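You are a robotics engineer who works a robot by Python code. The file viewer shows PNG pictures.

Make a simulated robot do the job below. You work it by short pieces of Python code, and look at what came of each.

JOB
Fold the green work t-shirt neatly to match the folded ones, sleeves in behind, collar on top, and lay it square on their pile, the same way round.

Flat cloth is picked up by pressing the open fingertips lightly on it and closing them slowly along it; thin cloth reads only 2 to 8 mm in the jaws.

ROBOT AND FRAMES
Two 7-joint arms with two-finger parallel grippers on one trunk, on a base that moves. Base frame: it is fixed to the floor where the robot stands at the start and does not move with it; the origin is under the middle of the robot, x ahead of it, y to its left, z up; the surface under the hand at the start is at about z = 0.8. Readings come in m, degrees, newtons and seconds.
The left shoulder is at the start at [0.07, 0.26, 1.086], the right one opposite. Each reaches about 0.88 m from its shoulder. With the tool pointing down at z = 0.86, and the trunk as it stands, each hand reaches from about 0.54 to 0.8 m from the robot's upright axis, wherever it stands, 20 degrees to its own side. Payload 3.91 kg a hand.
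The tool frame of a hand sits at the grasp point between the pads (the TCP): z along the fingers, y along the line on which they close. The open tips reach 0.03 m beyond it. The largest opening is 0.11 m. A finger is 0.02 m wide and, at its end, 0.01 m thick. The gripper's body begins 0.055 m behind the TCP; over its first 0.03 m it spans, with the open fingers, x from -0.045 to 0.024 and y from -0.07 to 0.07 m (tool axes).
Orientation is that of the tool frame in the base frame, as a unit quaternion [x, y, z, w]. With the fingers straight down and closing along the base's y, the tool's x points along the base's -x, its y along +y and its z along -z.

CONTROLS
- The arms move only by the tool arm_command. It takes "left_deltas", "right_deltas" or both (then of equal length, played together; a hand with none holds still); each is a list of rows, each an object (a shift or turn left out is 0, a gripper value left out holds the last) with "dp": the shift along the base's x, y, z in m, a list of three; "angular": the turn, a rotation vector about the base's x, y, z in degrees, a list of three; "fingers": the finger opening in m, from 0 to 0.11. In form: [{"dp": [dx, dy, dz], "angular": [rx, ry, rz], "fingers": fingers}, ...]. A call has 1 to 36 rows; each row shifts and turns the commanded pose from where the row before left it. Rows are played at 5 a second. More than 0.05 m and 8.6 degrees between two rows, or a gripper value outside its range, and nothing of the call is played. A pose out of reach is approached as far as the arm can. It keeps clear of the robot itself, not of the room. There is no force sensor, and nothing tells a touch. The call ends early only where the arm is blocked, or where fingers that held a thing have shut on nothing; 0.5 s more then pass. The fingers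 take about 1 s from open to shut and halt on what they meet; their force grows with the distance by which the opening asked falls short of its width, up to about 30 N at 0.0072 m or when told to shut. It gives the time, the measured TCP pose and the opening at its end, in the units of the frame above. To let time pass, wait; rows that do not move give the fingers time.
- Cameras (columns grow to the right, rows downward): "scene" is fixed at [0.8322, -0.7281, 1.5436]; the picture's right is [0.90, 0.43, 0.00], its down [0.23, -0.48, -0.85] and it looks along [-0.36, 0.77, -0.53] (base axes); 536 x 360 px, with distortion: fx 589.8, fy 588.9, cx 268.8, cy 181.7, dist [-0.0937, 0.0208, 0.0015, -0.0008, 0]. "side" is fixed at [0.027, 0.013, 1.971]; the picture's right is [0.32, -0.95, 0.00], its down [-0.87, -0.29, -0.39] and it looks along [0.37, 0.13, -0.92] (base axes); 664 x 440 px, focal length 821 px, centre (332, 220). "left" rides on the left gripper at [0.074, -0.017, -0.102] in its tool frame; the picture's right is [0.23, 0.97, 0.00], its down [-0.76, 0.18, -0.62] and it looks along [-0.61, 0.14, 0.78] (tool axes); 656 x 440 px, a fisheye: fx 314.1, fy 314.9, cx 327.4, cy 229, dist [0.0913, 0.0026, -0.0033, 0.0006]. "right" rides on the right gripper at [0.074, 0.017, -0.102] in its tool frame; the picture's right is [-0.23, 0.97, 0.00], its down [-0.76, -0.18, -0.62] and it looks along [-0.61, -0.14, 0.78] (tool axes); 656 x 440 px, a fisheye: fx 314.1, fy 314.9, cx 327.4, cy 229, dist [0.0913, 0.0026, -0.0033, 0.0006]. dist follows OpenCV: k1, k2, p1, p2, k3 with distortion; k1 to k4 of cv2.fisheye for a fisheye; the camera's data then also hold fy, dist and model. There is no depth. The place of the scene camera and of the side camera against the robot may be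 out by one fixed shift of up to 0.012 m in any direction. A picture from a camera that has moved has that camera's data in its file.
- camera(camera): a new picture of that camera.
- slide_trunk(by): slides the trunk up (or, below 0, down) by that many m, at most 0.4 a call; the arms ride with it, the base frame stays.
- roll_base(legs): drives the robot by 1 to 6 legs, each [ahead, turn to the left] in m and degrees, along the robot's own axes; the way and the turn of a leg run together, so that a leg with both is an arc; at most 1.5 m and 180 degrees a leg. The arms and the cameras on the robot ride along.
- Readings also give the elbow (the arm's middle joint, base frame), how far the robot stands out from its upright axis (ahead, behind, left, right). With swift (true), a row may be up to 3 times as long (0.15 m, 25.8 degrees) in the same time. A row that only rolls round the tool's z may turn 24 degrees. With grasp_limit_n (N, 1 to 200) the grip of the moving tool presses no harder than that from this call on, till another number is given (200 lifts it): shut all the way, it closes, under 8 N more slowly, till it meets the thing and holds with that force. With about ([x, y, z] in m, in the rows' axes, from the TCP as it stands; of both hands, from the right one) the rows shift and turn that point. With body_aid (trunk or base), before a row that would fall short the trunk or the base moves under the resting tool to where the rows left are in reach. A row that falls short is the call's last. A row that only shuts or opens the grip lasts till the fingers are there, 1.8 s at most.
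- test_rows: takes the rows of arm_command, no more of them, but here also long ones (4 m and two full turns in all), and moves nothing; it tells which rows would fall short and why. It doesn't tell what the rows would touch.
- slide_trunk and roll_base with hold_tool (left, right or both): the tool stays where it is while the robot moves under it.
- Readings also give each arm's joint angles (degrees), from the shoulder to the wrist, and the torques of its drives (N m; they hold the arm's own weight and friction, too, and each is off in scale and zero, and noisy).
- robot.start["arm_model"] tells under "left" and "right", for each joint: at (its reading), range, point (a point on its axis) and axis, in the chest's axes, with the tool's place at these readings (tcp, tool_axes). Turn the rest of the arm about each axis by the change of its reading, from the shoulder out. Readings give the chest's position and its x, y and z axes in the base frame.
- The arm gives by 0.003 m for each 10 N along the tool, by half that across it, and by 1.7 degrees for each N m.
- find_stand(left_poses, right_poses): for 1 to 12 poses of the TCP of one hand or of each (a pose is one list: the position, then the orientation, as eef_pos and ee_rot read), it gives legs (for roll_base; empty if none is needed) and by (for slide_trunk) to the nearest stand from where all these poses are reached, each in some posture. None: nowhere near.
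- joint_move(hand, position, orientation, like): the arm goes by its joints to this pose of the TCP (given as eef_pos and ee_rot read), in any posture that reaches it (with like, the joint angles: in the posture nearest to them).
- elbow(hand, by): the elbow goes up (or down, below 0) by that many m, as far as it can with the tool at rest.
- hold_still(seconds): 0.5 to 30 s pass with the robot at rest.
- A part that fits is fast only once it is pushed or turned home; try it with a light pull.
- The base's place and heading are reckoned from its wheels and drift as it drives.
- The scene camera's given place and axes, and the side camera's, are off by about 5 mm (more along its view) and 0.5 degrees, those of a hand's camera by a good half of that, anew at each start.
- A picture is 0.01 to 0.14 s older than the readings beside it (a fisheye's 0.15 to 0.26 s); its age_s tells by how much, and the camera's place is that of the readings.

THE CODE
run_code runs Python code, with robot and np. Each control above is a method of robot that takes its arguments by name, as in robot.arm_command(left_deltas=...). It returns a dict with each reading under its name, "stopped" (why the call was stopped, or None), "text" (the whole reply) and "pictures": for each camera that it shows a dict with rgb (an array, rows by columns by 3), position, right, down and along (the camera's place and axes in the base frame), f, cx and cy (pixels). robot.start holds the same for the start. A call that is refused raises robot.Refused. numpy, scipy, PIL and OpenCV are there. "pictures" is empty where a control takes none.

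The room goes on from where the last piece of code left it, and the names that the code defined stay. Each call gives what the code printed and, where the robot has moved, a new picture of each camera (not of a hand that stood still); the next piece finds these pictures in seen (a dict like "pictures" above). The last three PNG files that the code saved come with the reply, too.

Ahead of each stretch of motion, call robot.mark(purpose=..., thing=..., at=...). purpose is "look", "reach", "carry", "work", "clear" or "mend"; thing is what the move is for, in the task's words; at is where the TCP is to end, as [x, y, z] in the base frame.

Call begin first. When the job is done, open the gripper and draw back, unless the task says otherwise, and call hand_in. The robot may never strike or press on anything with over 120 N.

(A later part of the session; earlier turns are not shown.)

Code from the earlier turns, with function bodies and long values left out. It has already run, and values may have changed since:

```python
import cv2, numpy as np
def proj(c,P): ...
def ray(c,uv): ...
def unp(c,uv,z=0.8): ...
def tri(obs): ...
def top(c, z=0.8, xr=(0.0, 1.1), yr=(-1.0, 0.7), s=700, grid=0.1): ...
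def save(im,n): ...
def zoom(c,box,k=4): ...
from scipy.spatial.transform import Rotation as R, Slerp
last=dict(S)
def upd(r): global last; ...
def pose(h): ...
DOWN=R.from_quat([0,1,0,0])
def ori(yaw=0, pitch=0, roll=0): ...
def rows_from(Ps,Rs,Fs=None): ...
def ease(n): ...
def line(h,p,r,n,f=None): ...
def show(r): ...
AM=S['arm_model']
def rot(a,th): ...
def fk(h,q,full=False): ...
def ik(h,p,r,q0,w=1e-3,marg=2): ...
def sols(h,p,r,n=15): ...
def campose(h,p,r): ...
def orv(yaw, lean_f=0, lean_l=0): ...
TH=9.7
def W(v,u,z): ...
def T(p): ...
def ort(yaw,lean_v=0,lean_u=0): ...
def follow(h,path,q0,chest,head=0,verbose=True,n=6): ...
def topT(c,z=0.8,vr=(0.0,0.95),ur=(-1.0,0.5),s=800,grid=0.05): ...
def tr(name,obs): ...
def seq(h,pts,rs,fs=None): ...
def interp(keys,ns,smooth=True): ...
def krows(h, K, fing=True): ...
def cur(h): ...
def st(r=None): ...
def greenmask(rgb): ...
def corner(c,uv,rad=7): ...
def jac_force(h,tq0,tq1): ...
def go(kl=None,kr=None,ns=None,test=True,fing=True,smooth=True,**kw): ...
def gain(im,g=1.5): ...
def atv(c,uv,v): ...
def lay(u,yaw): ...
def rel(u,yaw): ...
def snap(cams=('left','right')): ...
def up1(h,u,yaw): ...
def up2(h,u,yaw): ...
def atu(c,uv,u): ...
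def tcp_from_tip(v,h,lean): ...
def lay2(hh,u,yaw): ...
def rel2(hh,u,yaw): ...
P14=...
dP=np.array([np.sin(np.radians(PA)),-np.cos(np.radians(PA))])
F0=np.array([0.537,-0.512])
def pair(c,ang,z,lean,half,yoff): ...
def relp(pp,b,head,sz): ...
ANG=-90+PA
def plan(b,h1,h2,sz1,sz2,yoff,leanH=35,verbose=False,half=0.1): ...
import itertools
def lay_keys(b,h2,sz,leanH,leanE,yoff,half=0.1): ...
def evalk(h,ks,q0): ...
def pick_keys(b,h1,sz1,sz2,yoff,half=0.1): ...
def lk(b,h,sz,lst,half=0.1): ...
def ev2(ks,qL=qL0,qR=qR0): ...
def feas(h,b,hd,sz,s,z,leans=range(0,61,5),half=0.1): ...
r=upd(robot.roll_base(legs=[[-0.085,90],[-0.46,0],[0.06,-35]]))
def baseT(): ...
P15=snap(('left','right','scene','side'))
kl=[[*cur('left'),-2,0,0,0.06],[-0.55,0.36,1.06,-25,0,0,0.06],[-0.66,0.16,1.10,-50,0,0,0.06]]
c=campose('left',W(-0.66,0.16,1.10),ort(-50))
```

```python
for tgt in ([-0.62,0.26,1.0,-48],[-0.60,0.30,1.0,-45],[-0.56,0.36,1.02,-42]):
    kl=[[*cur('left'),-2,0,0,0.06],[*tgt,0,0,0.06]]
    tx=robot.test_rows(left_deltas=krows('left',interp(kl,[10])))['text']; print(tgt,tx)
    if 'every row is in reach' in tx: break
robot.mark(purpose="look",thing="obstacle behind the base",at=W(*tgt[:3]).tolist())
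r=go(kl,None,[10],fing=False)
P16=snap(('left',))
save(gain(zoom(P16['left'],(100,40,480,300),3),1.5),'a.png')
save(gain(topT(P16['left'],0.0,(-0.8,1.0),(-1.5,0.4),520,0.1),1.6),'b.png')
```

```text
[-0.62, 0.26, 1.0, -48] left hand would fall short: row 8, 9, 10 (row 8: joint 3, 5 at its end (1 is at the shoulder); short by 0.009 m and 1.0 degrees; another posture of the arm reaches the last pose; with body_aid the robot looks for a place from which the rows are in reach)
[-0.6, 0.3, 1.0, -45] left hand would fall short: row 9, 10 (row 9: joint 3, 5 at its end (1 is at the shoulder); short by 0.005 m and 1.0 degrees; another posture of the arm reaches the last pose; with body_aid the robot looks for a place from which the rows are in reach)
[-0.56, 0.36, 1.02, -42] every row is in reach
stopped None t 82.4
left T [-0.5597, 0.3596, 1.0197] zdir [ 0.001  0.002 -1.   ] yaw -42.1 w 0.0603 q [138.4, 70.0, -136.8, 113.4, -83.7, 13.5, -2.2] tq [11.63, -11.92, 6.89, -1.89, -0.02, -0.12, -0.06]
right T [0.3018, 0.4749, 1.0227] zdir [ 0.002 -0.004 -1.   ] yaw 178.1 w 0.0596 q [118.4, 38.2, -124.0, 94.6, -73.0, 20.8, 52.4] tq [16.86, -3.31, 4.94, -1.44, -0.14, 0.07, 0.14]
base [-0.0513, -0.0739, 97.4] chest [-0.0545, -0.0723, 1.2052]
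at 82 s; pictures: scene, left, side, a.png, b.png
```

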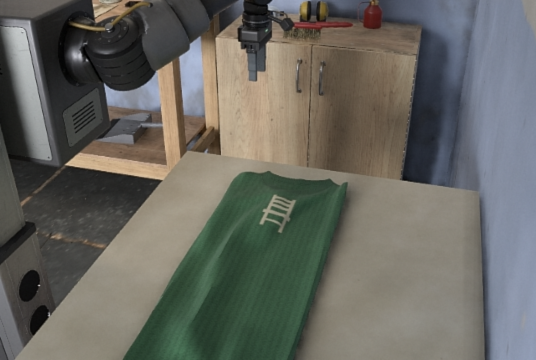

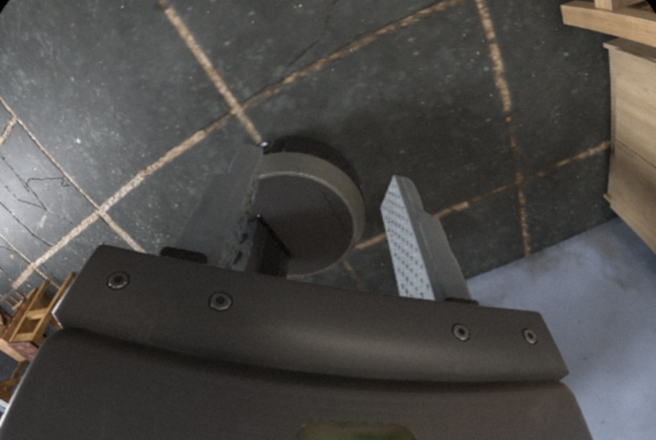

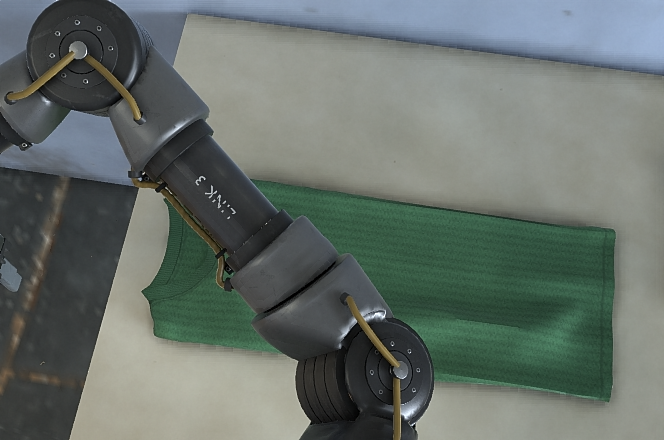

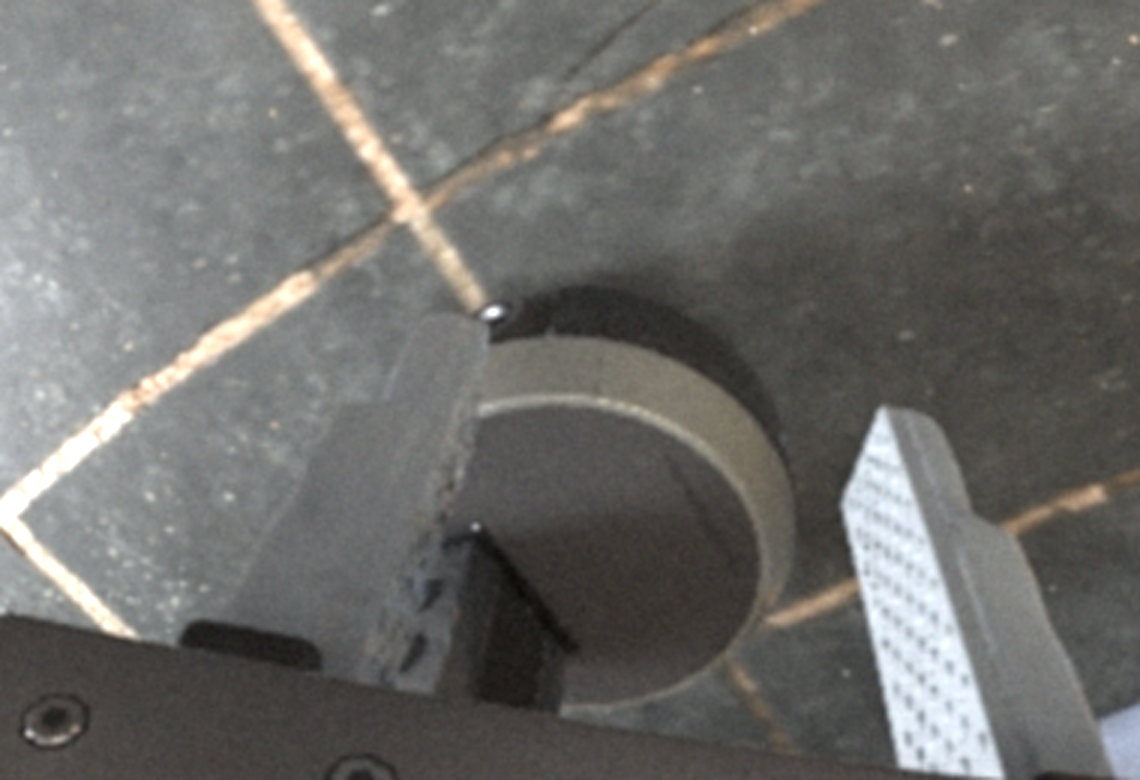

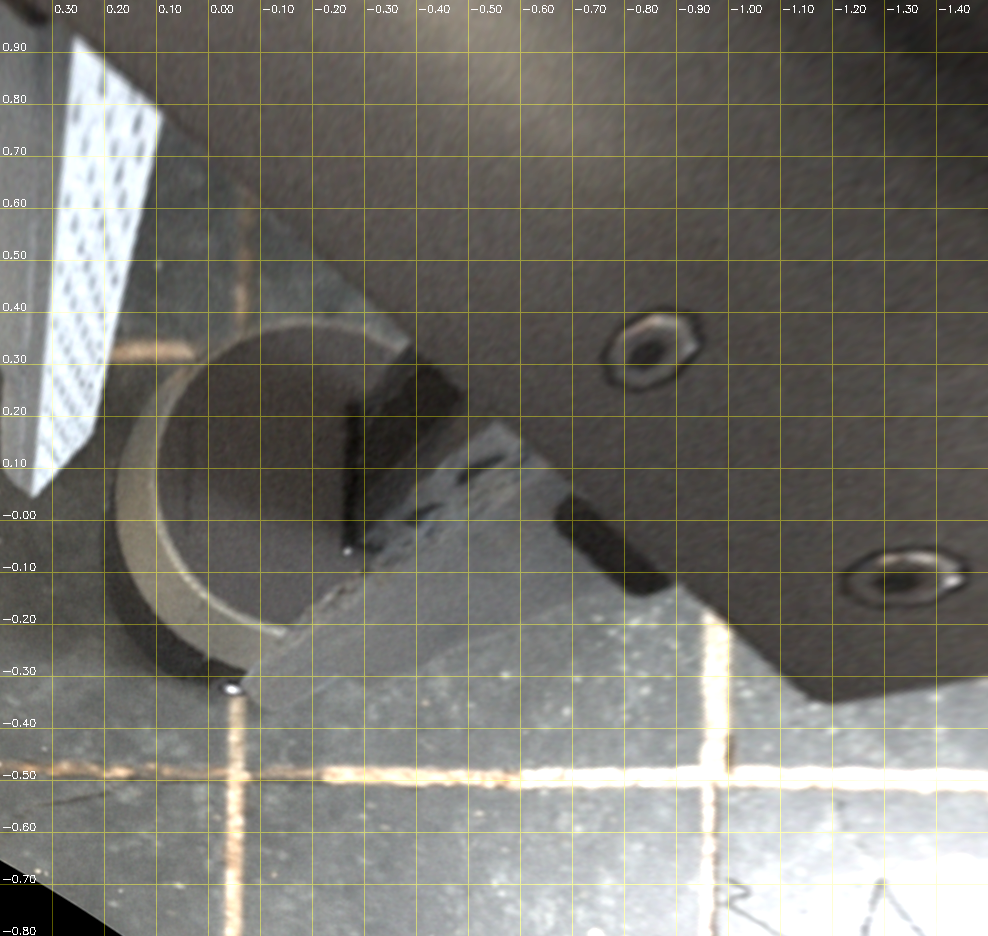

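```python
def orl(yaw,lean): return R.from_euler('z',TH+yaw,degrees=True)*R.from_euler('y',-lean,degrees=True)*DOWN
for yaw,lean,p in ((-62,25,[-0.55,0.31,1.02]),(-62,20,[-0.54,0.32,1.0]),(-60,15,[-0.53,0.34,1.0])):
    c=campose('left',W(*p),orl(yaw,lean))
    rows=line('left',W(*p),orl(yaw,lean),6)
    tx=robot.test_rows(left_deltas=rows)['text']
    print(yaw,lean,tx,proj(c,[W(-0.13,-0.49,0),W(0.05,-0.97,0),W(0.2,-0.8,0),W(0.0,-0.6,0.4)]).round(0).tolist())
    if 'every row is in reach' in tx: break
if 'every row is in reach' in tx:
    r=upd(robot.arm_command(left_deltas=rows)); st(r)
    P17=snap(('left',))
    save(gain(zoom(P17['left'],(180,60,480,300),4),1.3),'a.png')
    save(gain(topT(P17['left'],0.0,(-0.8,1.0),(-1.5,0.4),520,0.1),1.4),'b.png')
```

```text
-62 25 left hand would fall short: row 5, 6 (row 5: joint 3, 5 at its end (1 is at the shoulder); short by 0.008 m and 5.0 degrees; another posture of the arm reaches the last pose; with body_aid the robot looks for a place from which the rows are in reach) [[307.0, 114.0], [283.0, 174.0], [321.0, 174.0], [304.0, 208.0]]
-62 20 every row is in reach [[299.0, 142.0], [276.0, 203.0], [313.0, 201.0], [296.0, 236.0]]
stopped None t 84.5
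left T [-0.5404, 0.3206, 1.0004] zdir [ 0.156 -0.299 -0.941] yaw -61.7 w 0.0603 q [133.1, 65.5, -141.2, 107.6, -84.0, 30.3, -26.9] tq [13.23, -10.51, 6.05, -1.49, -0.15, 0.19, -0.18]
right T [0.3014, 0.4745, 1.0232] zdir [ 0.002 -0.004 -1.   ] yaw 178.1 w 0.0596 q [118.4, 38.2, -124.0, 94.5, -73.0, 20.8, 52.4] tq [17.38, -3.19, 5.34, -1.38, -0.18, 0.13, 0.15]
base [-0.0513, -0.0739, 97.4] chest [-0.0549, -0.0729, 1.2052]
at 85 s; pictures: scene, left, side, a.png, b.png
```

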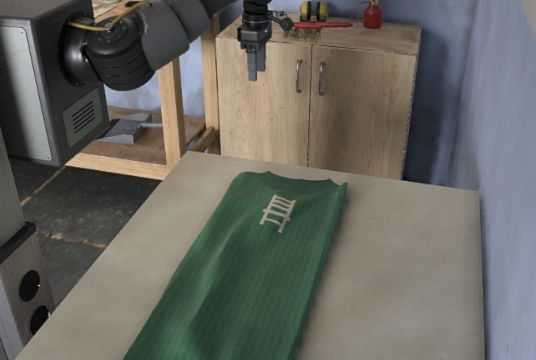

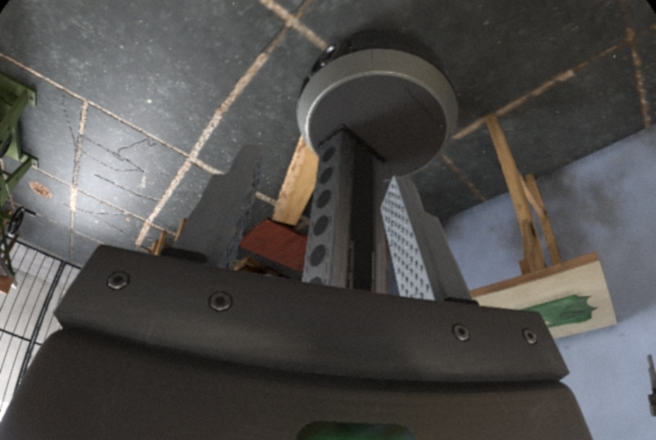

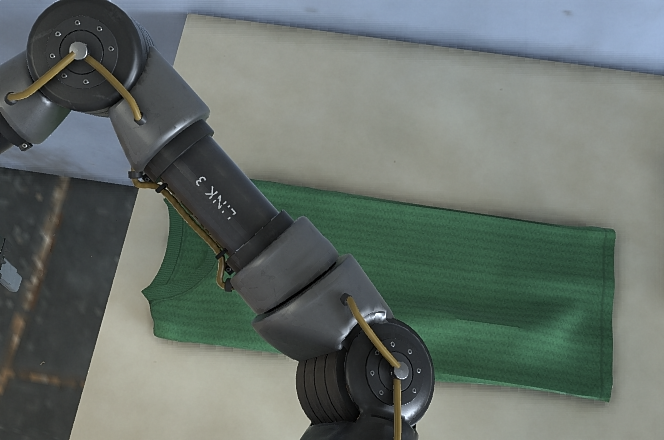

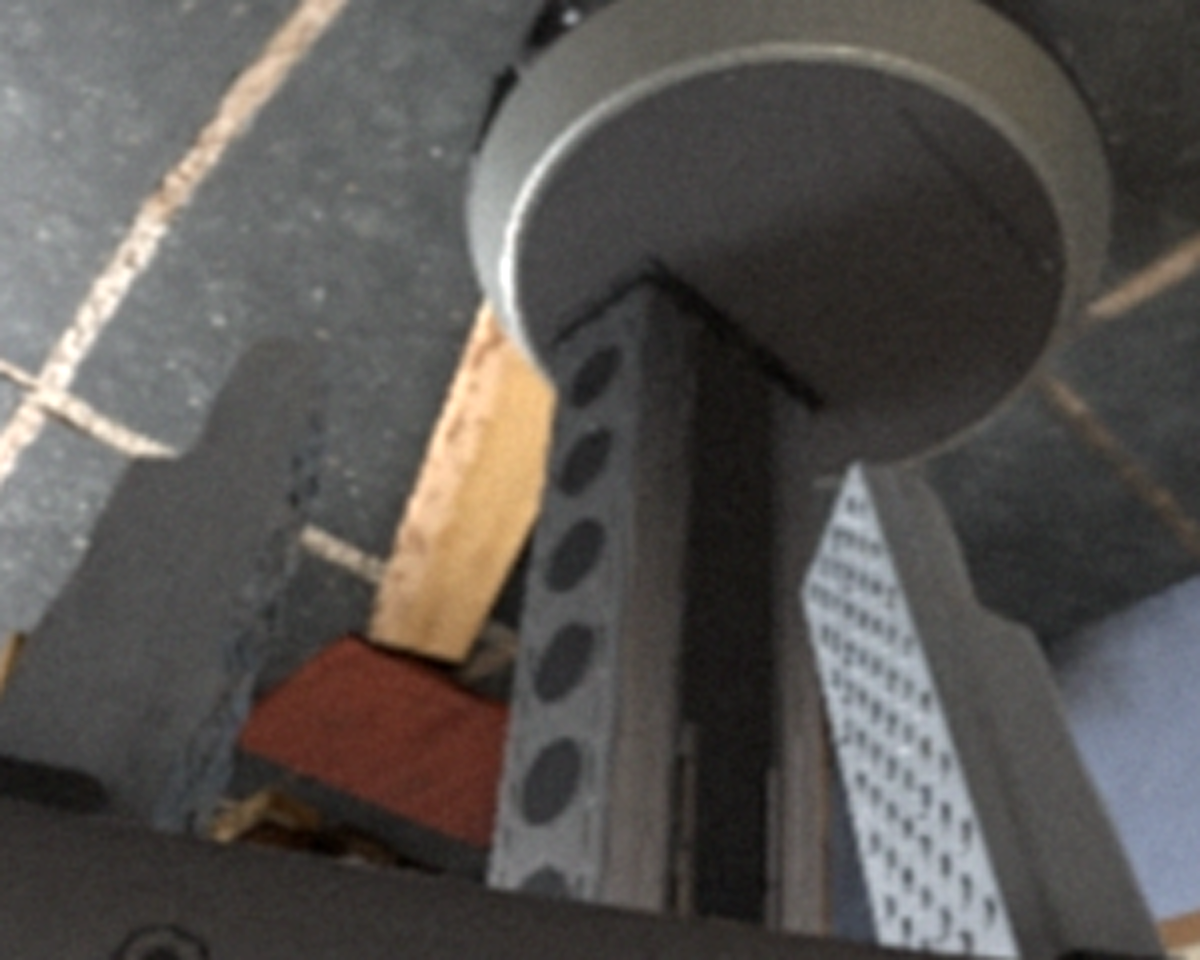

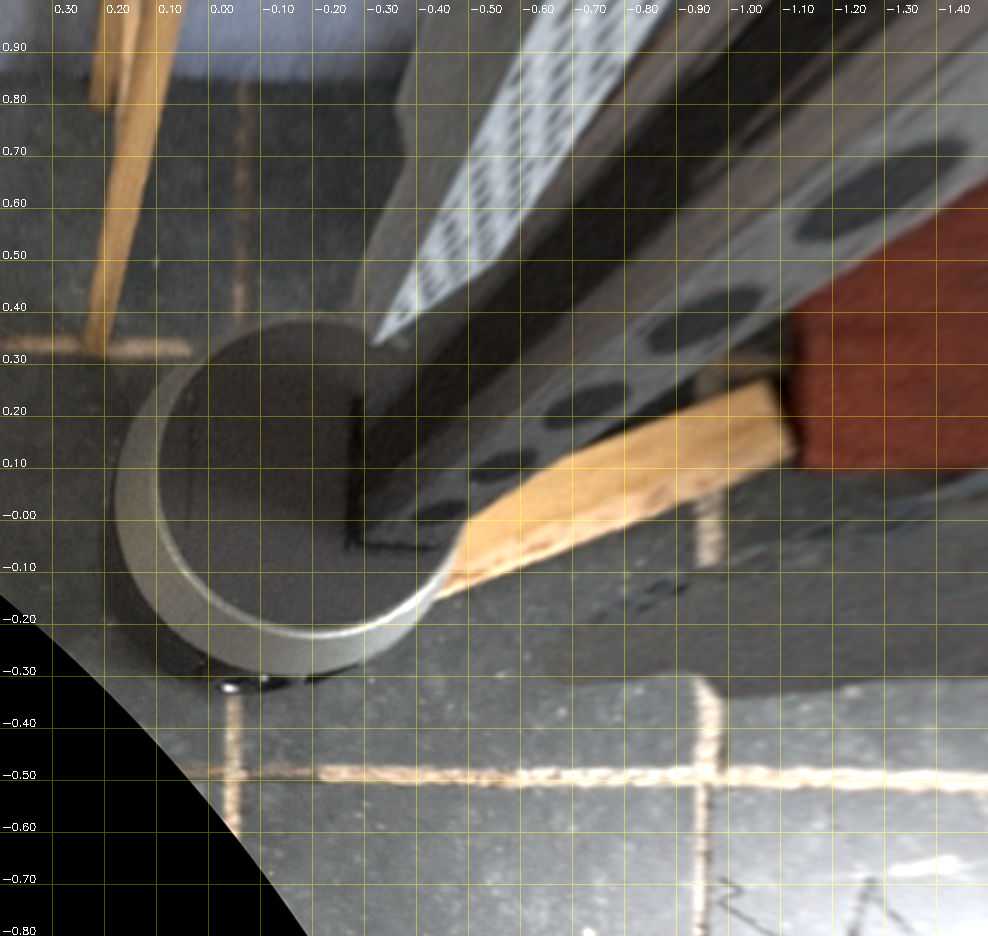

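```python
def pose1(h,c,ang,z,lean,half,yoff,dev=0):
    a=np.radians(ang); n=np.array([np.sin(a),-np.cos(a)]); s=-1 if h=='left' else 1
    tip=W(*(np.array(c)+s*half*n),z)
    Rr=R.from_euler('z',TH+ang+dev,degrees=True)*R.from_euler('y',-lean,degrees=True)*R.from_euler('z',-90+yoff,degrees=True)*DOWN
    return tip-Rr.apply([0,0,0.03]),Rr
def rel1(pr,b,head,sz):
    Rb=R.from_euler('z',TH+head,degrees=True).inv(); return Rb.apply(pr[0]-W(b[0],b[1],sz)),Rb*pr[1]
def smax(h,b,hd,sz,lean,dev,yoff,z=1.18):
    q=np.array([110,10,-130,80,-30,20,40-yoff] if h=='left' else [110,0,-125,70,-70,10,120],float); best=None
    for s in np.arange(0.06,0.42,0.01):
        q2,e=ik(h,*rel1(pose1(h,F0+s*dP,ANG,z,lean,0.1,yoff,dev),b,hd,sz),q,w=3e-4,marg=3)
        if e<0.0015: best=(round(s,2),q2.round(0)); q=q2
        elif best: break
    return best
for hd in (-35,-42,-48,-55):
    a=np.radians(-hd); bv=0.128-0.025-(-0.023*np.cos(a)+0.145*np.sin(a)); b=(bv,-0.06)
    print('heading',hd,'base',np.round(b,3))
    for lean,dev in ((45,0),(65,0),(85,0),(65,15),(85,15)):
        print('   ',lean,dev,smax('left',b,hd,1.25,lean,dev,180),smax('right',b,hd,1.25,lean,dev,180))
```

```text
heading -35 base [ 0.039 -0.06 ]
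    45 0 (np.float64(0.1), array([ 107.,  -15., -137.,   22.,  -18.,   44., -142.])) (np.float64(0.33), array([ 108.,    1., -144.,   19.,  -69.,   15.,   70.]))
    65 0 (np.float64(0.15), array([ 100.,  -12., -124.,   25.,   -8.,   24., -150.])) (np.float64(0.4), array([ 102.,    4., -144.,   19.,  -58.,   -7.,   73.]))
    85 0 (np.float64(0.17), array([  89.,  -11., -115.,   22.,   11.,   14., -158.])) (np.float64(0.41), array([ 100.,    7., -144.,   32.,  -54.,  -35.,   82.]))
    65 15 (np.float64(0.17), array([ 100.,  -20., -132.,   20.,  -15.,   14., -135.])) (np.float64(0.41), array([ 113.,   18., -144.,   50.,  -43.,  -16.,   73.]))
    85 15 (np.float64(0.19), array([  91.,  -17., -123.,   23.,    4.,   -6., -148.])) (np.float64(0.41), array([ 109.,   20., -144.,   60.,  -36.,  -45.,   75.]))
heading -42 base [ 0.023 -0.06 ]
    45 0 (np.float64(0.13), array([ 105.,  -10., -141.,   18.,  -17.,   46., -141.])) (np.float64(0.25), array([ 110.,  -12., -144.,   25.,  -72.,   16.,   80.]))
    65 0 (np.float64(0.18), array([  99.,   -6., -125.,   22.,   -7.,   25., -150.])) (np.float64(0.32), array([ 103.,  -10., -144.,   22.,  -64.,   -7.,   80.]))
    85 0 (np.float64(0.2), array([  88.,   -6., -114.,   17.,   11.,   17., -159.])) (np.float64(0.4), array([ 88.,  -2., -97.,  10., -13., -52.,  17.]))
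    65 15 (np.float64(0.2), array([  98.,  -16., -138.,   13.,  -13.,   18., -132.])) (np.float64(0.4), array([ 103.,    1., -144.,   23.,  -42.,   -3.,   67.]))
    85 15 (np.float64(0.22), array([  90.,  -12., -123.,   18.,    4.,   -3., -148.])) (np.float64(0.41), array([ 101.,    5., -144.,   38.,  -33.,  -34.,   71.]))
heading -48 base [ 0.011 -0.06 ]
    45 0 (np.float64(0.15), array([ 106.,   -2., -139.,   23.,  -20.,   43., -144.])) None
    65 0 (np.float64(0.21), array([  95.,   -5., -136.,   10.,   -0.,   32., -139.])) (np.float64(0.32), array([ 92., -12., -67.,   9., -18., -61.,  -1.]))
    85 0 (np.float64(0.22), array([  89.,    2., -116.,   23.,   12.,   13., -157.])) (np.float64(0.34), array([ 88., -12., -95.,  11., -13., -57.,  16.]))
    65 15 (np.float64(0.22), array([ 100.,   -7., -130.,   21.,  -17.,   13., -139.])) (np.float64(0.35), array([  99.,  -13., -144.,   11.,  -45.,    1.,   65.]))
    85 15 (np.float64(0.24), array([  91.,   -3., -123.,   24.,    4.,   -7., -148.])) (np.float64(0.4), array([ 86.,  -5., -89.,  10.,  -1., -36.,   1.]))
heading -55 base [-0.003 -0.06 ]
    45 0 (np.float64(0.18), array([ 106.,    4., -142.,   20.,  -19.,   45., -144.])) None
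    65 0 (np.float64(0.23), array([  99.,    8., -127.,   25.,   -7.,   24., -150.])) (np.float64(0.24), array([ 89., -20., -64.,  22., -13., -74.,  -4.]))
    85 0 (np.float64(0.25), array([  88.,    8., -116.,   20.,   12.,   15., -157.])) (np.float64(0.26), array([ 86., -20., -91.,  21.,  -5., -69.,   7.]))
    65 15 (np.float64(0.25), array([  99.,   -0., -133.,   18.,  -16.,   14., -139.])) (np.float64(0.31), array([ 91., -17., -60.,  10., -13., -48., -17.]))
    85 15 (np.float64(0.27), array([  91.,    3., -125.,   22.,    4.,   -5., -147.])) (np.float64(0.33), array([  90.,  -16., -109.,   14.,  -18.,  -39.,   28.]))
at 85 s; pictures: none, as the robot has not moved
```

```python
def margin(h,q):
    lim=np.array(AM[h]['range']); return np.minimum(q-lim[:,0],lim[:,1]-q)
for yl in (180,):
  yo2={'left':yl,'right':180}
  for bv,bu,h1 in itertools.product((-0.1,-0.13,-0.16),(-0.03,-0.06),(0,5,10,15,20)):
    for sz1,sz2 in ((1.206,1.33),):
        ks=pick_keys((bv,bu),h1,sz1,sz2,yo2)
        eL=evalk('left',ks,[100,10,-120,90,-70,10,-20]); eR=evalk('right',ks,[100,10,-120,60,-70,10,0])
        if max(eL,eR)<0.003:
            qL=ik('left',*ks[1]['left'],[100,10,-120,90,-70,10,-20])[0]; qR=ik('right',*ks[1]['right'],[100,10,-120,60,-70,10,0])[0]
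            pL=fk('left',qL,True)[2]; pR=fk('right',qR,True)[2]
            A=np.vstack([np.linspace(pL[i],pL[i+1],8) for i in (3,4,5)]); B=np.vstack([np.linspace(pR[i],pR[i+1],8) for i in (3,4,5)])
            print(bv,bu,h1,qL.round(0),qR.round(0),'gap %.3f'%np.linalg.norm(A[:,None]-B[None],axis=2).min())
def feas2(h,b,hd,sz,s,z,dev=0,leans=range(0,86,5)):
    ok=[]; q=np.array([100,5,-135,50,-20,30,-140] if h=='left' else [110,0,-125,70,-70,10,110],float)
    for l in leans:
        q2,e=ik(h,*rel1(pose1(h,F0+s*dP,ANG,z,l,0.1,180,dev),b,hd,sz),q,w=3e-4,marg=2)
        if e<0.0015: ok.append(l); q=q2
    return (min(ok),max(ok)) if ok else None
pts=[(0.05,1.2),(0.17,1.2),(0.17,1.0),(0.1,0.92),(0.035,0.85),(0.0,0.89),(-0.12,0.82)]
for hd,b in ((-30,(0.05,-0.065)),(-36,(0.037,-0.062)),(-42,(0.023,-0.06))):
    for sz in (1.22,1.3):
        print(hd,sz,'L',[feas2('left',b,hd,sz,*p) for p in pts]); print('        R',[feas2('right',b,hd,sz,*p) for p in pts])
```

```text
-0.1 -0.03 0 [  90.   -1. -114.  101.  -67.   -4.   11.] [  89.  -20. -140.   38.  -53.   37.  -19.] gap 0.093
-0.1 -0.03 5 [  90.   -6. -113.   96.  -67.   -2.    6.] [  90.  -10. -128.   48.  -60.   24.  -21.] gap 0.125
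-0.1 -0.03 10 [  90.  -12. -113.   90.  -67.   -0.    2.] [  91.    0. -123.   59.  -62.   17.  -17.] gap 0.149
-0.1 -0.03 15 [  90.  -17. -113.   84.  -67.    2.   -3.] [  92.    9. -121.   68.  -62.   12.  -13.] gap 0.168
-0.1 -0.03 20 [  83.  -21. -104.   75.  -77.   -4.  -13.] [  92.   17. -120.   76.  -62.    9.  -10.] gap 0.171
-0.1 -0.06 5 [  91.   -2. -114.  100.  -66.   -3.    6.] [  89.  -16. -133.   41.  -58.   31.  -19.] gap 0.111
-0.1 -0.06 10 [  90.   -7. -114.   94.  -66.   -1.    1.] [  90.   -5. -125.   52.  -62.   21.  -18.] gap 0.140
-0.1 -0.06 15 [  90.  -13. -114.   89.  -66.    1.   -3.] [  91.    4. -121.   62.  -62.   15.  -14.] gap 0.161
-0.1 -0.06 20 [  90.  -19. -114.   83.  -66.    3.   -8.] [  92.   13. -120.   71.  -62.   11.  -10.] gap 0.176
-0.13 -0.03 5 [  90.   -6. -114.   89.  -66.    1.    1.] [  89.  -15. -143.   36.  -51.   40.  -19.] gap 0.091
-0.13 -0.03 10 [  90.  -12. -114.   83.  -66.    3.   -4.] [  90.   -4. -129.   47.  -59.   26.  -22.] gap 0.124
-0.13 -0.03 15 [  90.  -19. -115.   77.  -66.    6.   -9.] [  91.    6. -124.   57.  -61.   18.  -19.] gap 0.150
-0.13 -0.06 10 [  91.   -8. -114.   87.  -66.    2.   -4.] [  89.  -10. -136.   40.  -57.   33.  -20.] gap 0.111
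-0.13 -0.06 15 [  91.  -14. -115.   81.  -65.    4.   -9.] [  90.    1. -126.   51.  -61.   22.  -19.] gap 0.141
-0.13 -0.06 20 [  90.  -20. -116.   75.  -65.    7.  -13.] [  91.   10. -122.   61.  -62.   16.  -15.] gap 0.163
-0.16 -0.03 10 [  90.  -14. -116.   75.  -65.    7.  -10.] [  89.  -10. -145.   34.  -51.   42.  -20.] gap 0.087
-0.16 -0.03 15 [  90.  -21. -117.   68.  -65.   10.  -14.] [  90.    1. -131.   45.  -58.   28.  -23.] gap 0.122
-0.16 -0.06 15 [  91.  -16. -117.   73.  -64.    8.  -14.] [  89.   -5. -138.   38.  -55.   35.  -20.] gap 0.108
-0.16 -0.06 20 [  82.  -21. -103.   59.  -78.   -1.  -29.] [  90.    6. -127.   50.  -60.   23.  -20.] gap 0.130
-30 1.22 L [(40, 85), None, None, (55, 75), (35, 85), (25, 85), (5, 60)]
        R [(0, 65), (15, 60), (0, 60), (0, 55), (0, 50), (0, 50), (0, 40)]
-30 1.3 L [(35, 85), None, None, None, None, (30, 80), (10, 85)]
        R [(0, 65), (5, 60), (0, 60), (0, 55), (0, 70), (0, 50), (0, 40)]
-36 1.22 L [(35, 85), (70, 85), None, (45, 85), (30, 85), (20, 85), (0, 55)]
        R [(0, 65), (25, 70), (5, 65), (0, 60), (0, 55), (0, 50), (0, 35)]
-36 1.3 L [(30, 85), (70, 85), None, None, (40, 70), (25, 85), (5, 85)]
        R [(0, 65), (15, 65), (0, 65), (0, 85), (0, 85), (0, 50), (0, 35)]
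-42 1.22 L [(30, 85), (60, 85), (65, 80), (40, 85), (25, 85), (15, 85), (0, 55)]
        R [(15, 60), (35, 75), (20, 70), (0, 85), (0, 85), (0, 45), (0, 25)]
-42 1.3 L [(25, 85), (60, 85), None, (45, 75), (30, 75), (20, 85), (0, 85)]
        R [(0, 55), (25, 70), (15, 85), (0, 85), (0, 85), (0, 85), (0, 75)]
at 85 s; pictures: none, as the robot has not moved
```

```python
robot.mark(purpose="reach",thing="green work t-shirt, middle of the strip",at=W(0.525,-0.015,0.835).tolist())
r=upd(robot.roll_base(legs=[[0.045,-40],[-0.062,-33]])); st(r); print(baseT())
```

```text
stopped stopped in leg 2: the robot was blocked (the scanner: something stands in the base's way); the commanded pose is now the measured one t 92.3
left T [0.0432, 0.5469, 1.0] zdir [-0.199 -0.275 -0.941] yaw -125.1 w 0.0603 q [132.9, 65.4, -141.1, 107.3, -84.1, 30.3, -27.0] tq [13.78, -10.03, 6.3, -1.41, -0.32, 0.17, -0.09]
right T [0.5575, -0.1374, 1.0233] zdir [-0.002 -0.003 -1.   ] yaw 114.8 w 0.0596 q [118.4, 38.3, -123.9, 94.5, -73.1, 20.7, 52.4] tq [17.78, -3.36, 5.11, -1.65, -0.1, 0.07, 0.18]
base [-0.0755, -0.0618, 34.2] chest [-0.0781, -0.063, 1.2052]
(array([-0.085, -0.048]), 24.500000000000004, array([-0.088, -0.049,  1.205]))
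at 92 s; pictures: scene, right, left, side
```

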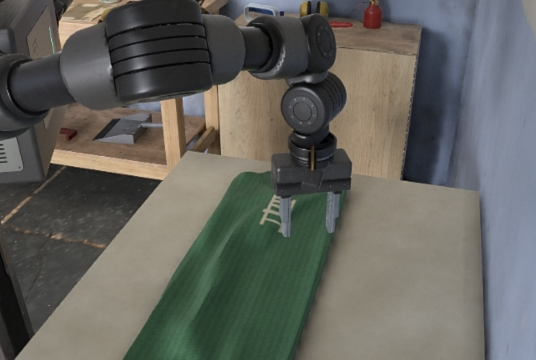

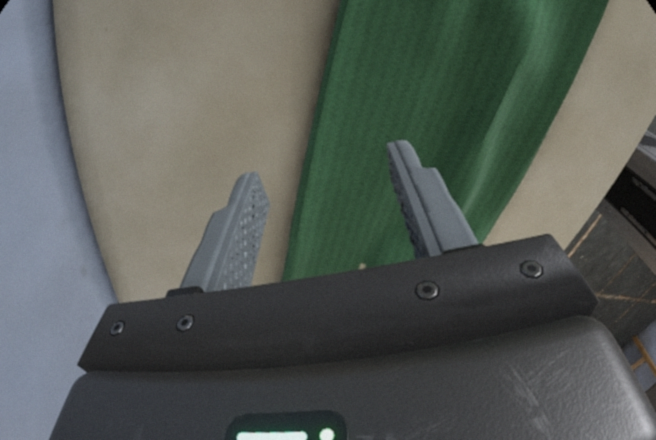

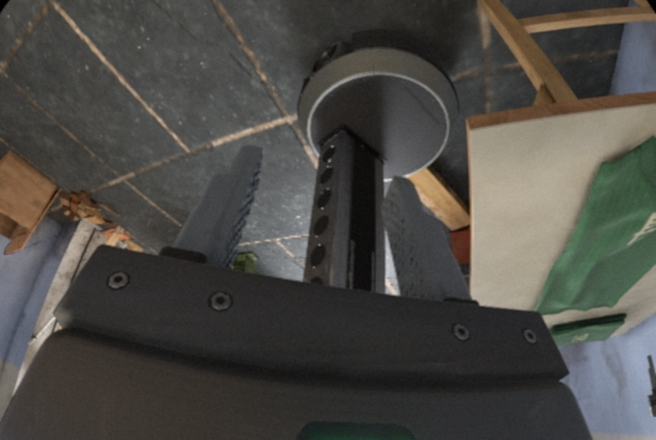

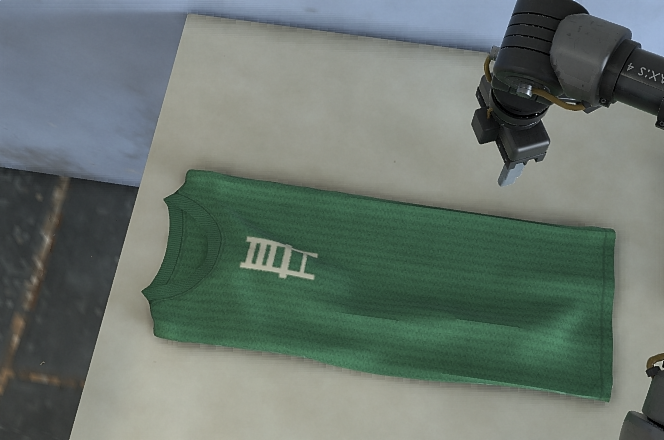

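```python
P18=dict(seen)
r=upd(robot.roll_base(legs=[[0.005,-10]])); st(r); print(baseT())
P19=snap(('left','right','scene','side'))
save(gain(topT(P19['left'],0.0,(-0.8,1.0),(-1.5,0.4),520,0.1),1.6),'a.png')
save(gain(topT(P19['right'],0.812,(0.1,0.75),(-0.45,0.3),1300),1.4),'b.png')
```

```text
stopped stopped in leg 1: the robot was blocked (the scanner: something stands in the base's way); the commanded pose is now the measured one t 94.4
left T [0.0473, 0.546, 1.0] zdir [-0.201 -0.272 -0.941] yaw -125.5 w 0.0603 q [132.9, 65.4, -141.1, 107.3, -84.1, 30.3, -27.0] tq [13.64, -10.12, 6.17, -1.69, -0.3, 0.25, 0.03]
right T [0.5569, -0.142, 1.0233] zdir [-0.002 -0.003 -1.   ] yaw 114.2 w 0.0596 q [118.4, 38.3, -123.9, 94.5, -73.1, 20.7, 52.4] tq [17.71, -3.56, 4.95, -1.36, -0.08, 0.03, 0.17]
base [-0.0755, -0.0618, 33.8] chest [-0.0781, -0.063, 1.2052]
(array([-0.085, -0.048]), 24.099999999999998, array([-0.088, -0.049,  1.205]))
at 94 s; pictures: scene, right, left, side, a.png, b.png
```

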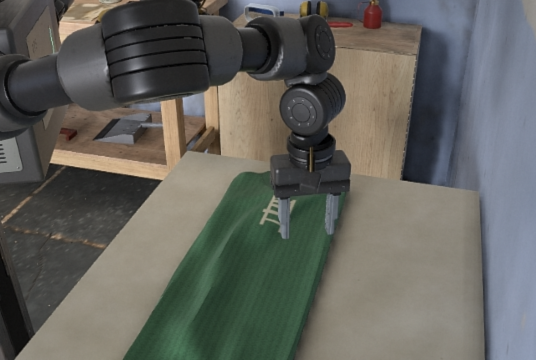

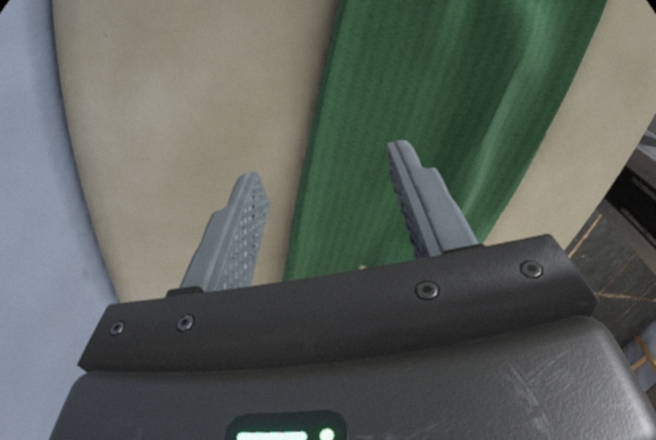

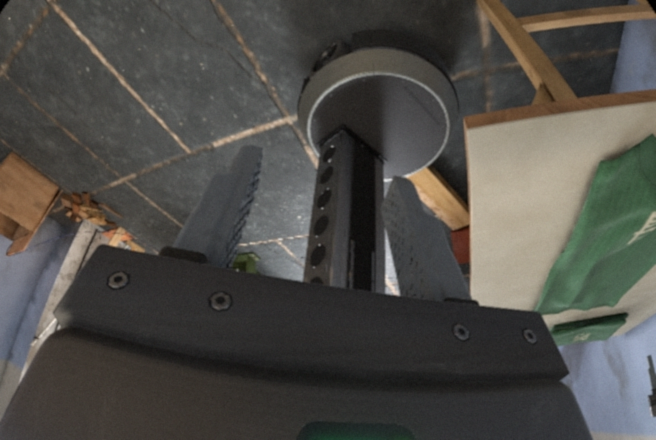

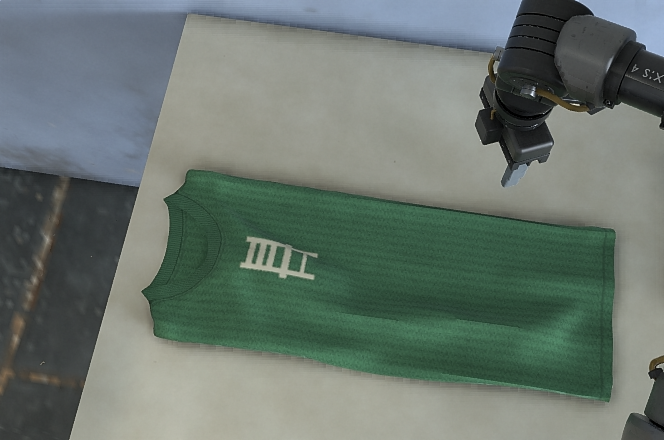

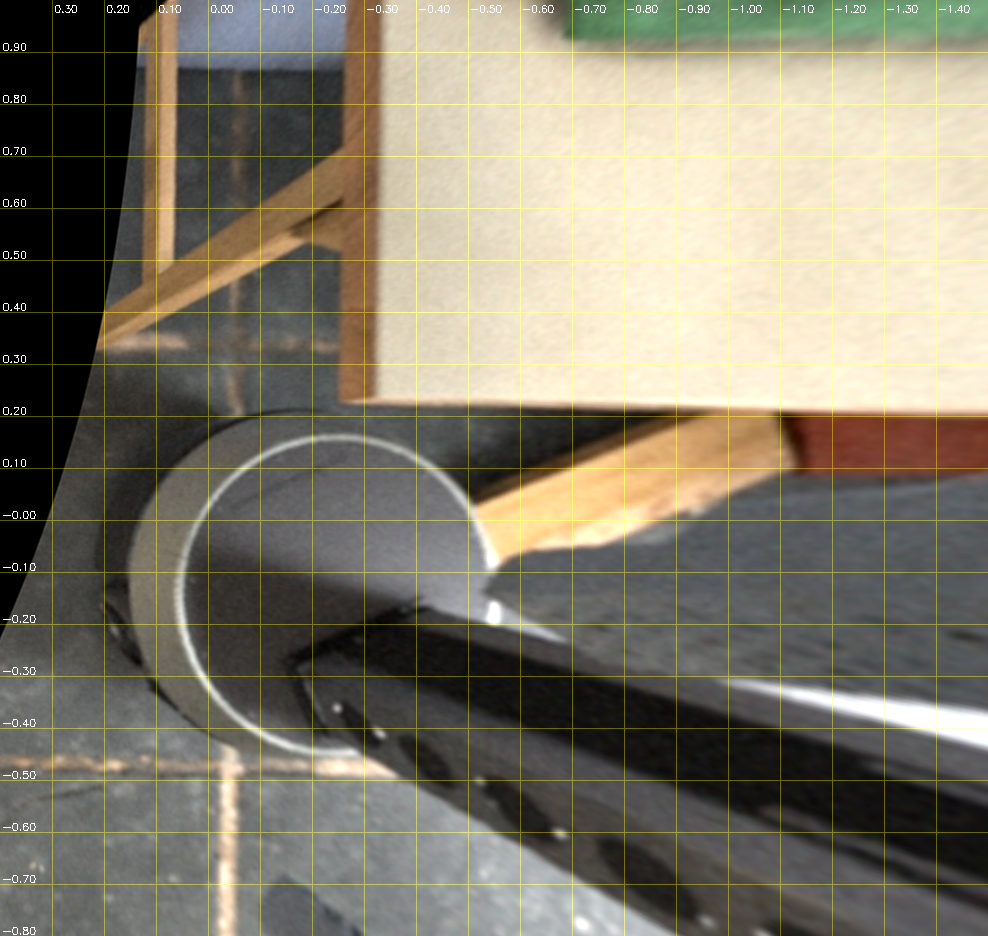

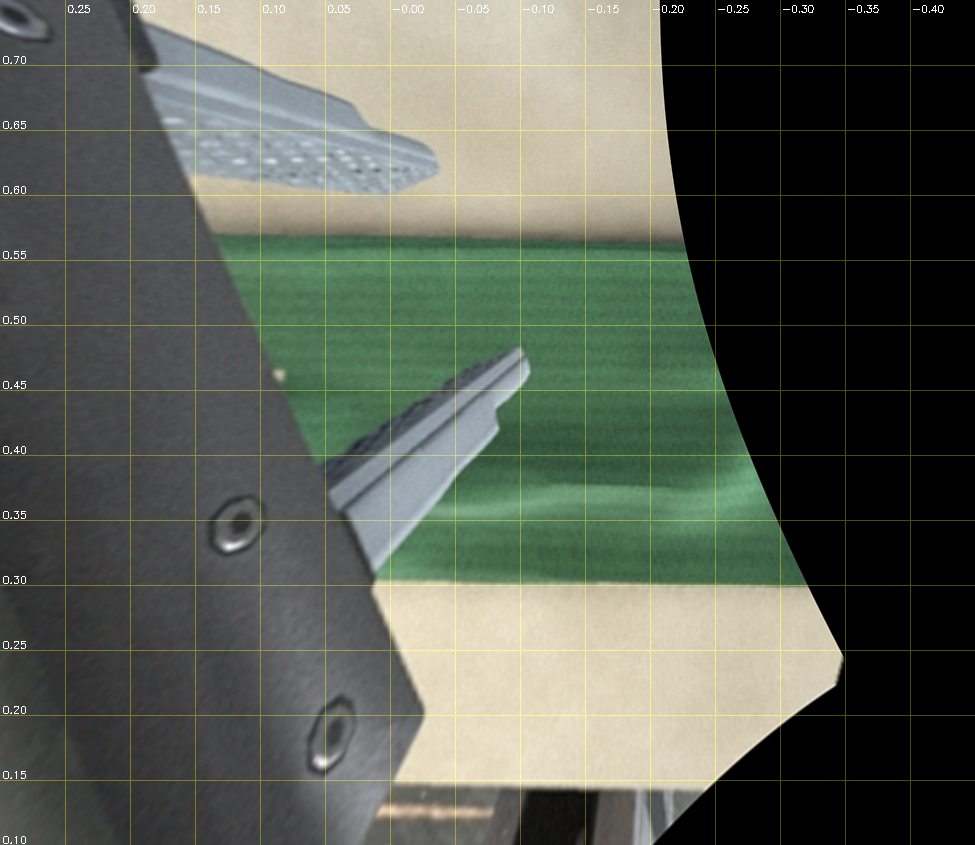

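```python
yo2={'left':180,'right':180}
for b,h1 in (((-0.04,0.005),5),((-0.04,0.005),10),((-0.04,0.005),14),((-0.06,0.005),6),((-0.06,0.005),10),((-0.085,-0.048),24)):
    ks=pick_keys(b,h1,1.206,1.33,yo2)
    qL=np.array([100,10,-120,90,-70,10,-20.]); qR=np.array([100,10,-120,60,-70,10,0.])
    print(b,h1)
    for k in ks[1:]:
        qL,eL=ik('left',*k['left'],qL); qR,eR=ik('right',*k['right'],qR)
        pL=fk('left',qL,True)[2]; pR=fk('right',qR,True)[2]
        A=np.vstack([np.linspace(pL[i],pL[i+1],8) for i in (3,4,5)]); B=np.vstack([np.linspace(pR[i],pR[i+1],8) for i in (3,4,5)])
        print('   ',qL.round(0),qR.round(0),round(eL,4),round(eR,4),'gap %.3f'%np.linalg.norm(A[:,None]-B[None],axis=2).min())
```

```text
(-0.04, 0.005) 5
    [  89.  -12. -112.  102.  -69.   -5.   18.] [  92.    3. -119.   75.  -63.    9.  -11.] 0.0 0.0 gap 0.168
    [111.  -8. -93. 111. -77.  17.  25.] [ 111.    5. -110.   82.  -75.   23.   -9.] 0.0 0.0 gap 0.173
    [118.  -6. -88. 109. -80.  26.  23.] [ 118.    5. -109.   79.  -79.   30.  -12.] 0.0 0.0 gap 0.162
(-0.04, 0.005) 10
    [  89.  -17. -112.   97.  -69.   -4.   14.] [  92.   10. -118.   83.  -63.    5.   -7.] 0.0 0.0 gap 0.180
    [110. -13. -92. 106. -78.  17.  20.] [ 112.   13. -110.   90.  -75.   21.   -4.] 0.0 0.0 gap 0.181
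    [117. -11. -86. 103. -81.  25.  17.] [ 118.   12. -109.   87.  -79.   28.   -7.] 0.0 0.0 gap 0.171
(-0.04, 0.005) 14
    [  89.  -21. -112.   93.  -69.   -2.   10.] [  93.   16. -118.   88.  -62.    3.   -4.] 0.0 0.0 gap 0.188
    [110. -16. -91. 101. -79.  17.  15.] [ 113.   19. -111.   95.  -75.   20.   -1.] 0.0 0.0 gap 0.185
    [117. -15. -86.  99. -82.  25.  13.] [ 119.   18. -109.   93.  -79.   27.   -3.] 0.0 0.0 gap 0.174
(-0.06, 0.005) 6
    [  89.  -12. -112.   97.  -68.   -4.   13.] [  92.    3. -120.   71.  -62.   11.  -14.] 0.0 0.0 gap 0.163
    [110.  -8. -94. 106. -78.  17.  19.] [ 111.    5. -112.   78.  -75.   25.  -12.] 0.0 0.0 gap 0.167
    [117.  -7. -89. 103. -81.  26.  17.] [ 118.    4. -111.   74.  -79.   32.  -16.] 0.0 0.0 gap 0.156
(-0.06, 0.005) 10
    [  89.  -16. -112.   93.  -68.   -2.   10.] [  92.    9. -119.   77.  -62.    8.  -10.] 0.0 0.0 gap 0.174
    [110. -13. -93. 101. -78.  18.  15.] [ 112.   12. -112.   84.  -75.   23.   -9.] 0.0 0.0 gap 0.175
    [117. -11. -88.  99. -82.  26.  13.] [ 118.   11. -111.   81.  -80.   30.  -12.] 0.0 0.0 gap 0.163
(-0.085, -0.048) 24
    [ 79. -21. -99.  77. -82.  -9. -16.] [  93.   22. -119.   83.  -62.    6.   -4.] 0.002 0.0 gap 0.178
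    [109. -20. -92.  87. -82.  18.  -6.] [ 113.   24. -113.   90.  -76.   21.   -2.] 0.0 0.0 gap 0.183
    [118. -19. -91.  85. -82.  27.  -8.] [ 119.   23. -112.   87.  -81.   27.   -5.] 0.0 0.0 gap 0.173
at 94 s; pictures: none, as the robot has not moved
```

```python
robot.mark(purpose="reach",thing="green work t-shirt, middle of the strip",at=W(0.53,-0.015,0.835).tolist())
r=upd(robot.roll_base(legs=[[0.012,32],[0.058,0],[0.0,-47]])); st(r); print(baseT())
```

```text
stopped None t 99.2
left T [0.2497, 0.5404, 0.9999] zdir [-0.271 -0.207 -0.94 ] yaw -141.8 w 0.0603 q [132.8, 65.5, -140.9, 107.4, -84.3, 30.2, -27.1] tq [13.98, -9.71, 6.01, -1.5, -0.19, 0.27, -0.1]
right T [0.5472, -0.2631, 1.0234] zdir [-0.003 -0.003 -1.   ] yaw 98.0 w 0.0596 q [118.2, 38.3, -123.7, 94.4, -73.2, 20.7, 52.3] tq [17.89, -3.3, 4.7, -1.95, -0.22, 0.06, 0.17]
base [-0.0461, -0.0033, 17.4] chest [-0.0462, -0.0011, 1.2052]
(array([-0.046,  0.005]), 7.699999999999999, array([-0.046,  0.007,  1.205]))
at 99 s; pictures: scene, right, left, side
```

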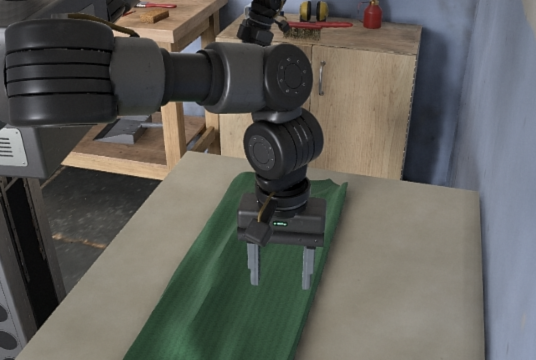

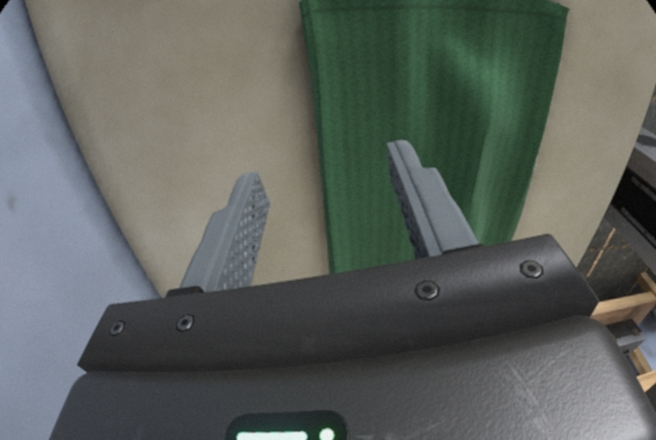

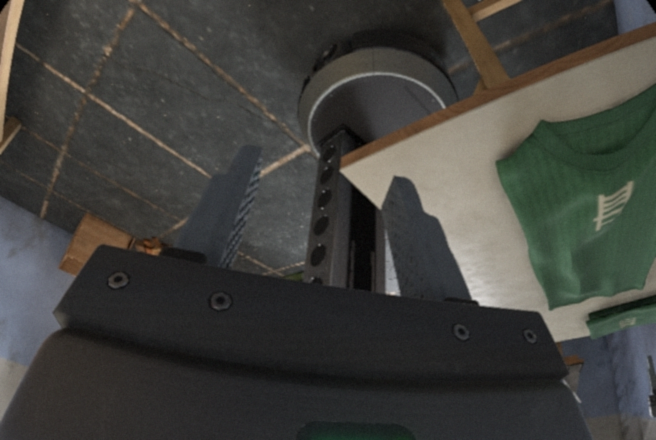

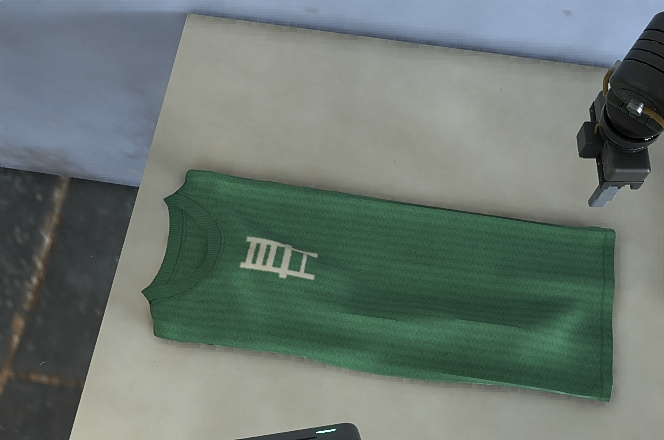

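```python
P20=snap(('left','right','scene','side'))
def strip_view(P):
    a=topT(P['left'],0.812,(0.1,0.7),(0.0,0.45),1000); b=topT(P['right'],0.812,(0.1,0.7),(-0.45,0.0),1000); return np.hstack([a,b])
save(gain(np.vstack([strip_view(P14),strip_view(P20)]),1.5),'a.png')
```

```text
at 99 s; pictures: a.png
```

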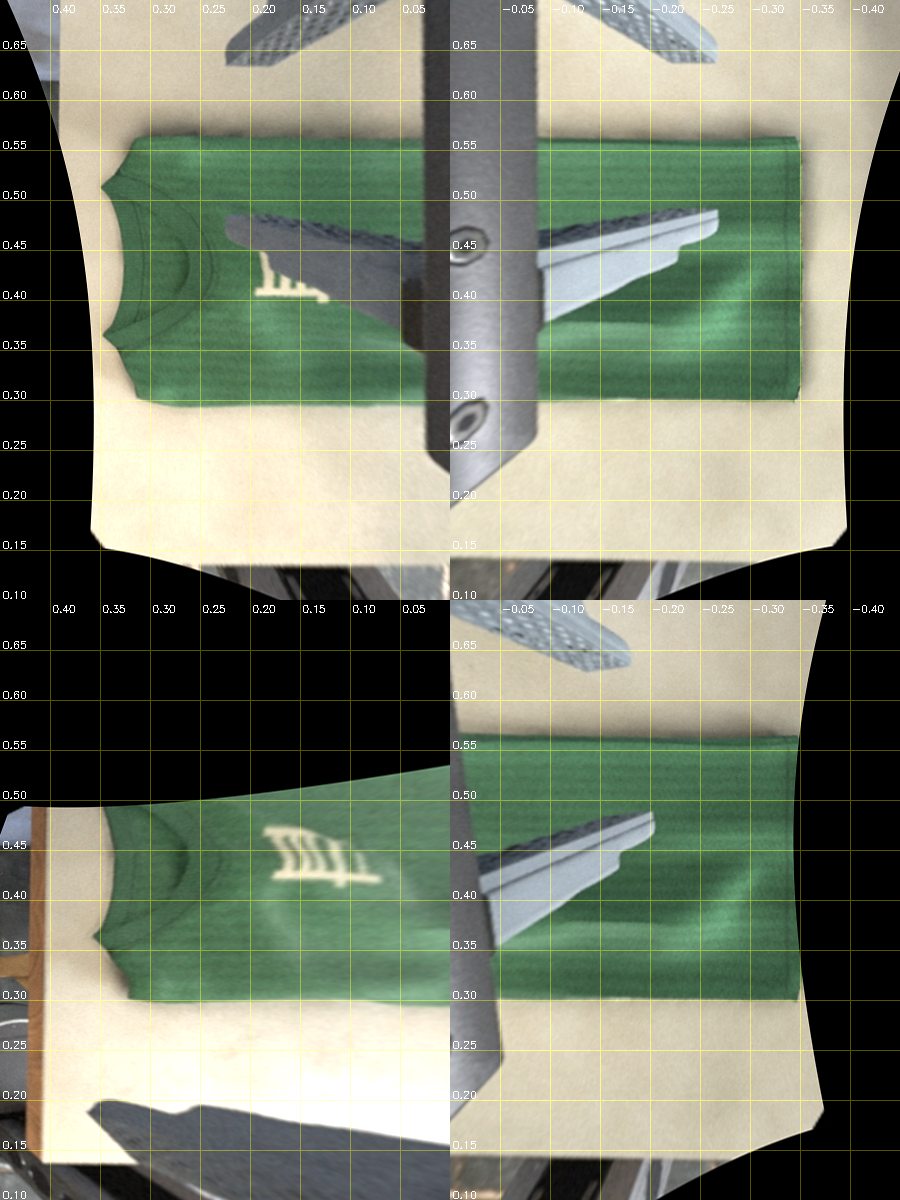

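```python
uM=-0.015; vL,vR=0.333,0.528
def via(h,pts,r1,ns,f):
    p0,r0=pose(h); K=interp([T(p0)]+pts,ns); n=len(K); sl=Slerp([0,1],R.concatenate([r0,r1])); f0=last[h+'_gripper_width']
    tt=np.clip(np.arange(1,n+1)/(0.8*n),0,1)
    return seq(h,[W(*k) for k in K],[sl(t) for t in tt],[f0+(f-f0)*t for t in tt])
L=via('left',[[0.335,0.12,0.975],[vL,uM,0.89]],ort(-180),[11,7],0.08)
Rr=via('right',[[0.535,-0.08,0.97],[vR,uM,0.89]],ort(180),[11,7],0.08)
tx=robot.test_rows(left_deltas=L,right_deltas=Rr)['text']; print(tx)
if 'every row is in reach' in tx:
    r=upd(robot.arm_command(left_deltas=L,right_deltas=Rr)); st(r)
    P21=snap(('left','right'))
    a=topT(P21['left'],0.812,(0.2,0.65),(-0.38,0.38),1200); b=topT(P21['right'],0.812,(0.2,0.65),(-0.38,0.38),1200)
    save(gain(np.vstack([b,a]),1.5),'a.png')
```

```text
every row is in reach
Traceback (most recent call last):
  File "code56", line 11, in <module>
    r=upd(robot.arm_command(left_deltas=L,right_deltas=Rr)); st(r)
          ~~~~~~~~~~~~~~~~~^^^^^^^^^^^^^^^^^^^^^^^^^^^^^^^
Refused: row 1 steps farther than a row can; nothing moved
at 99 s; pictures: scene, side
```

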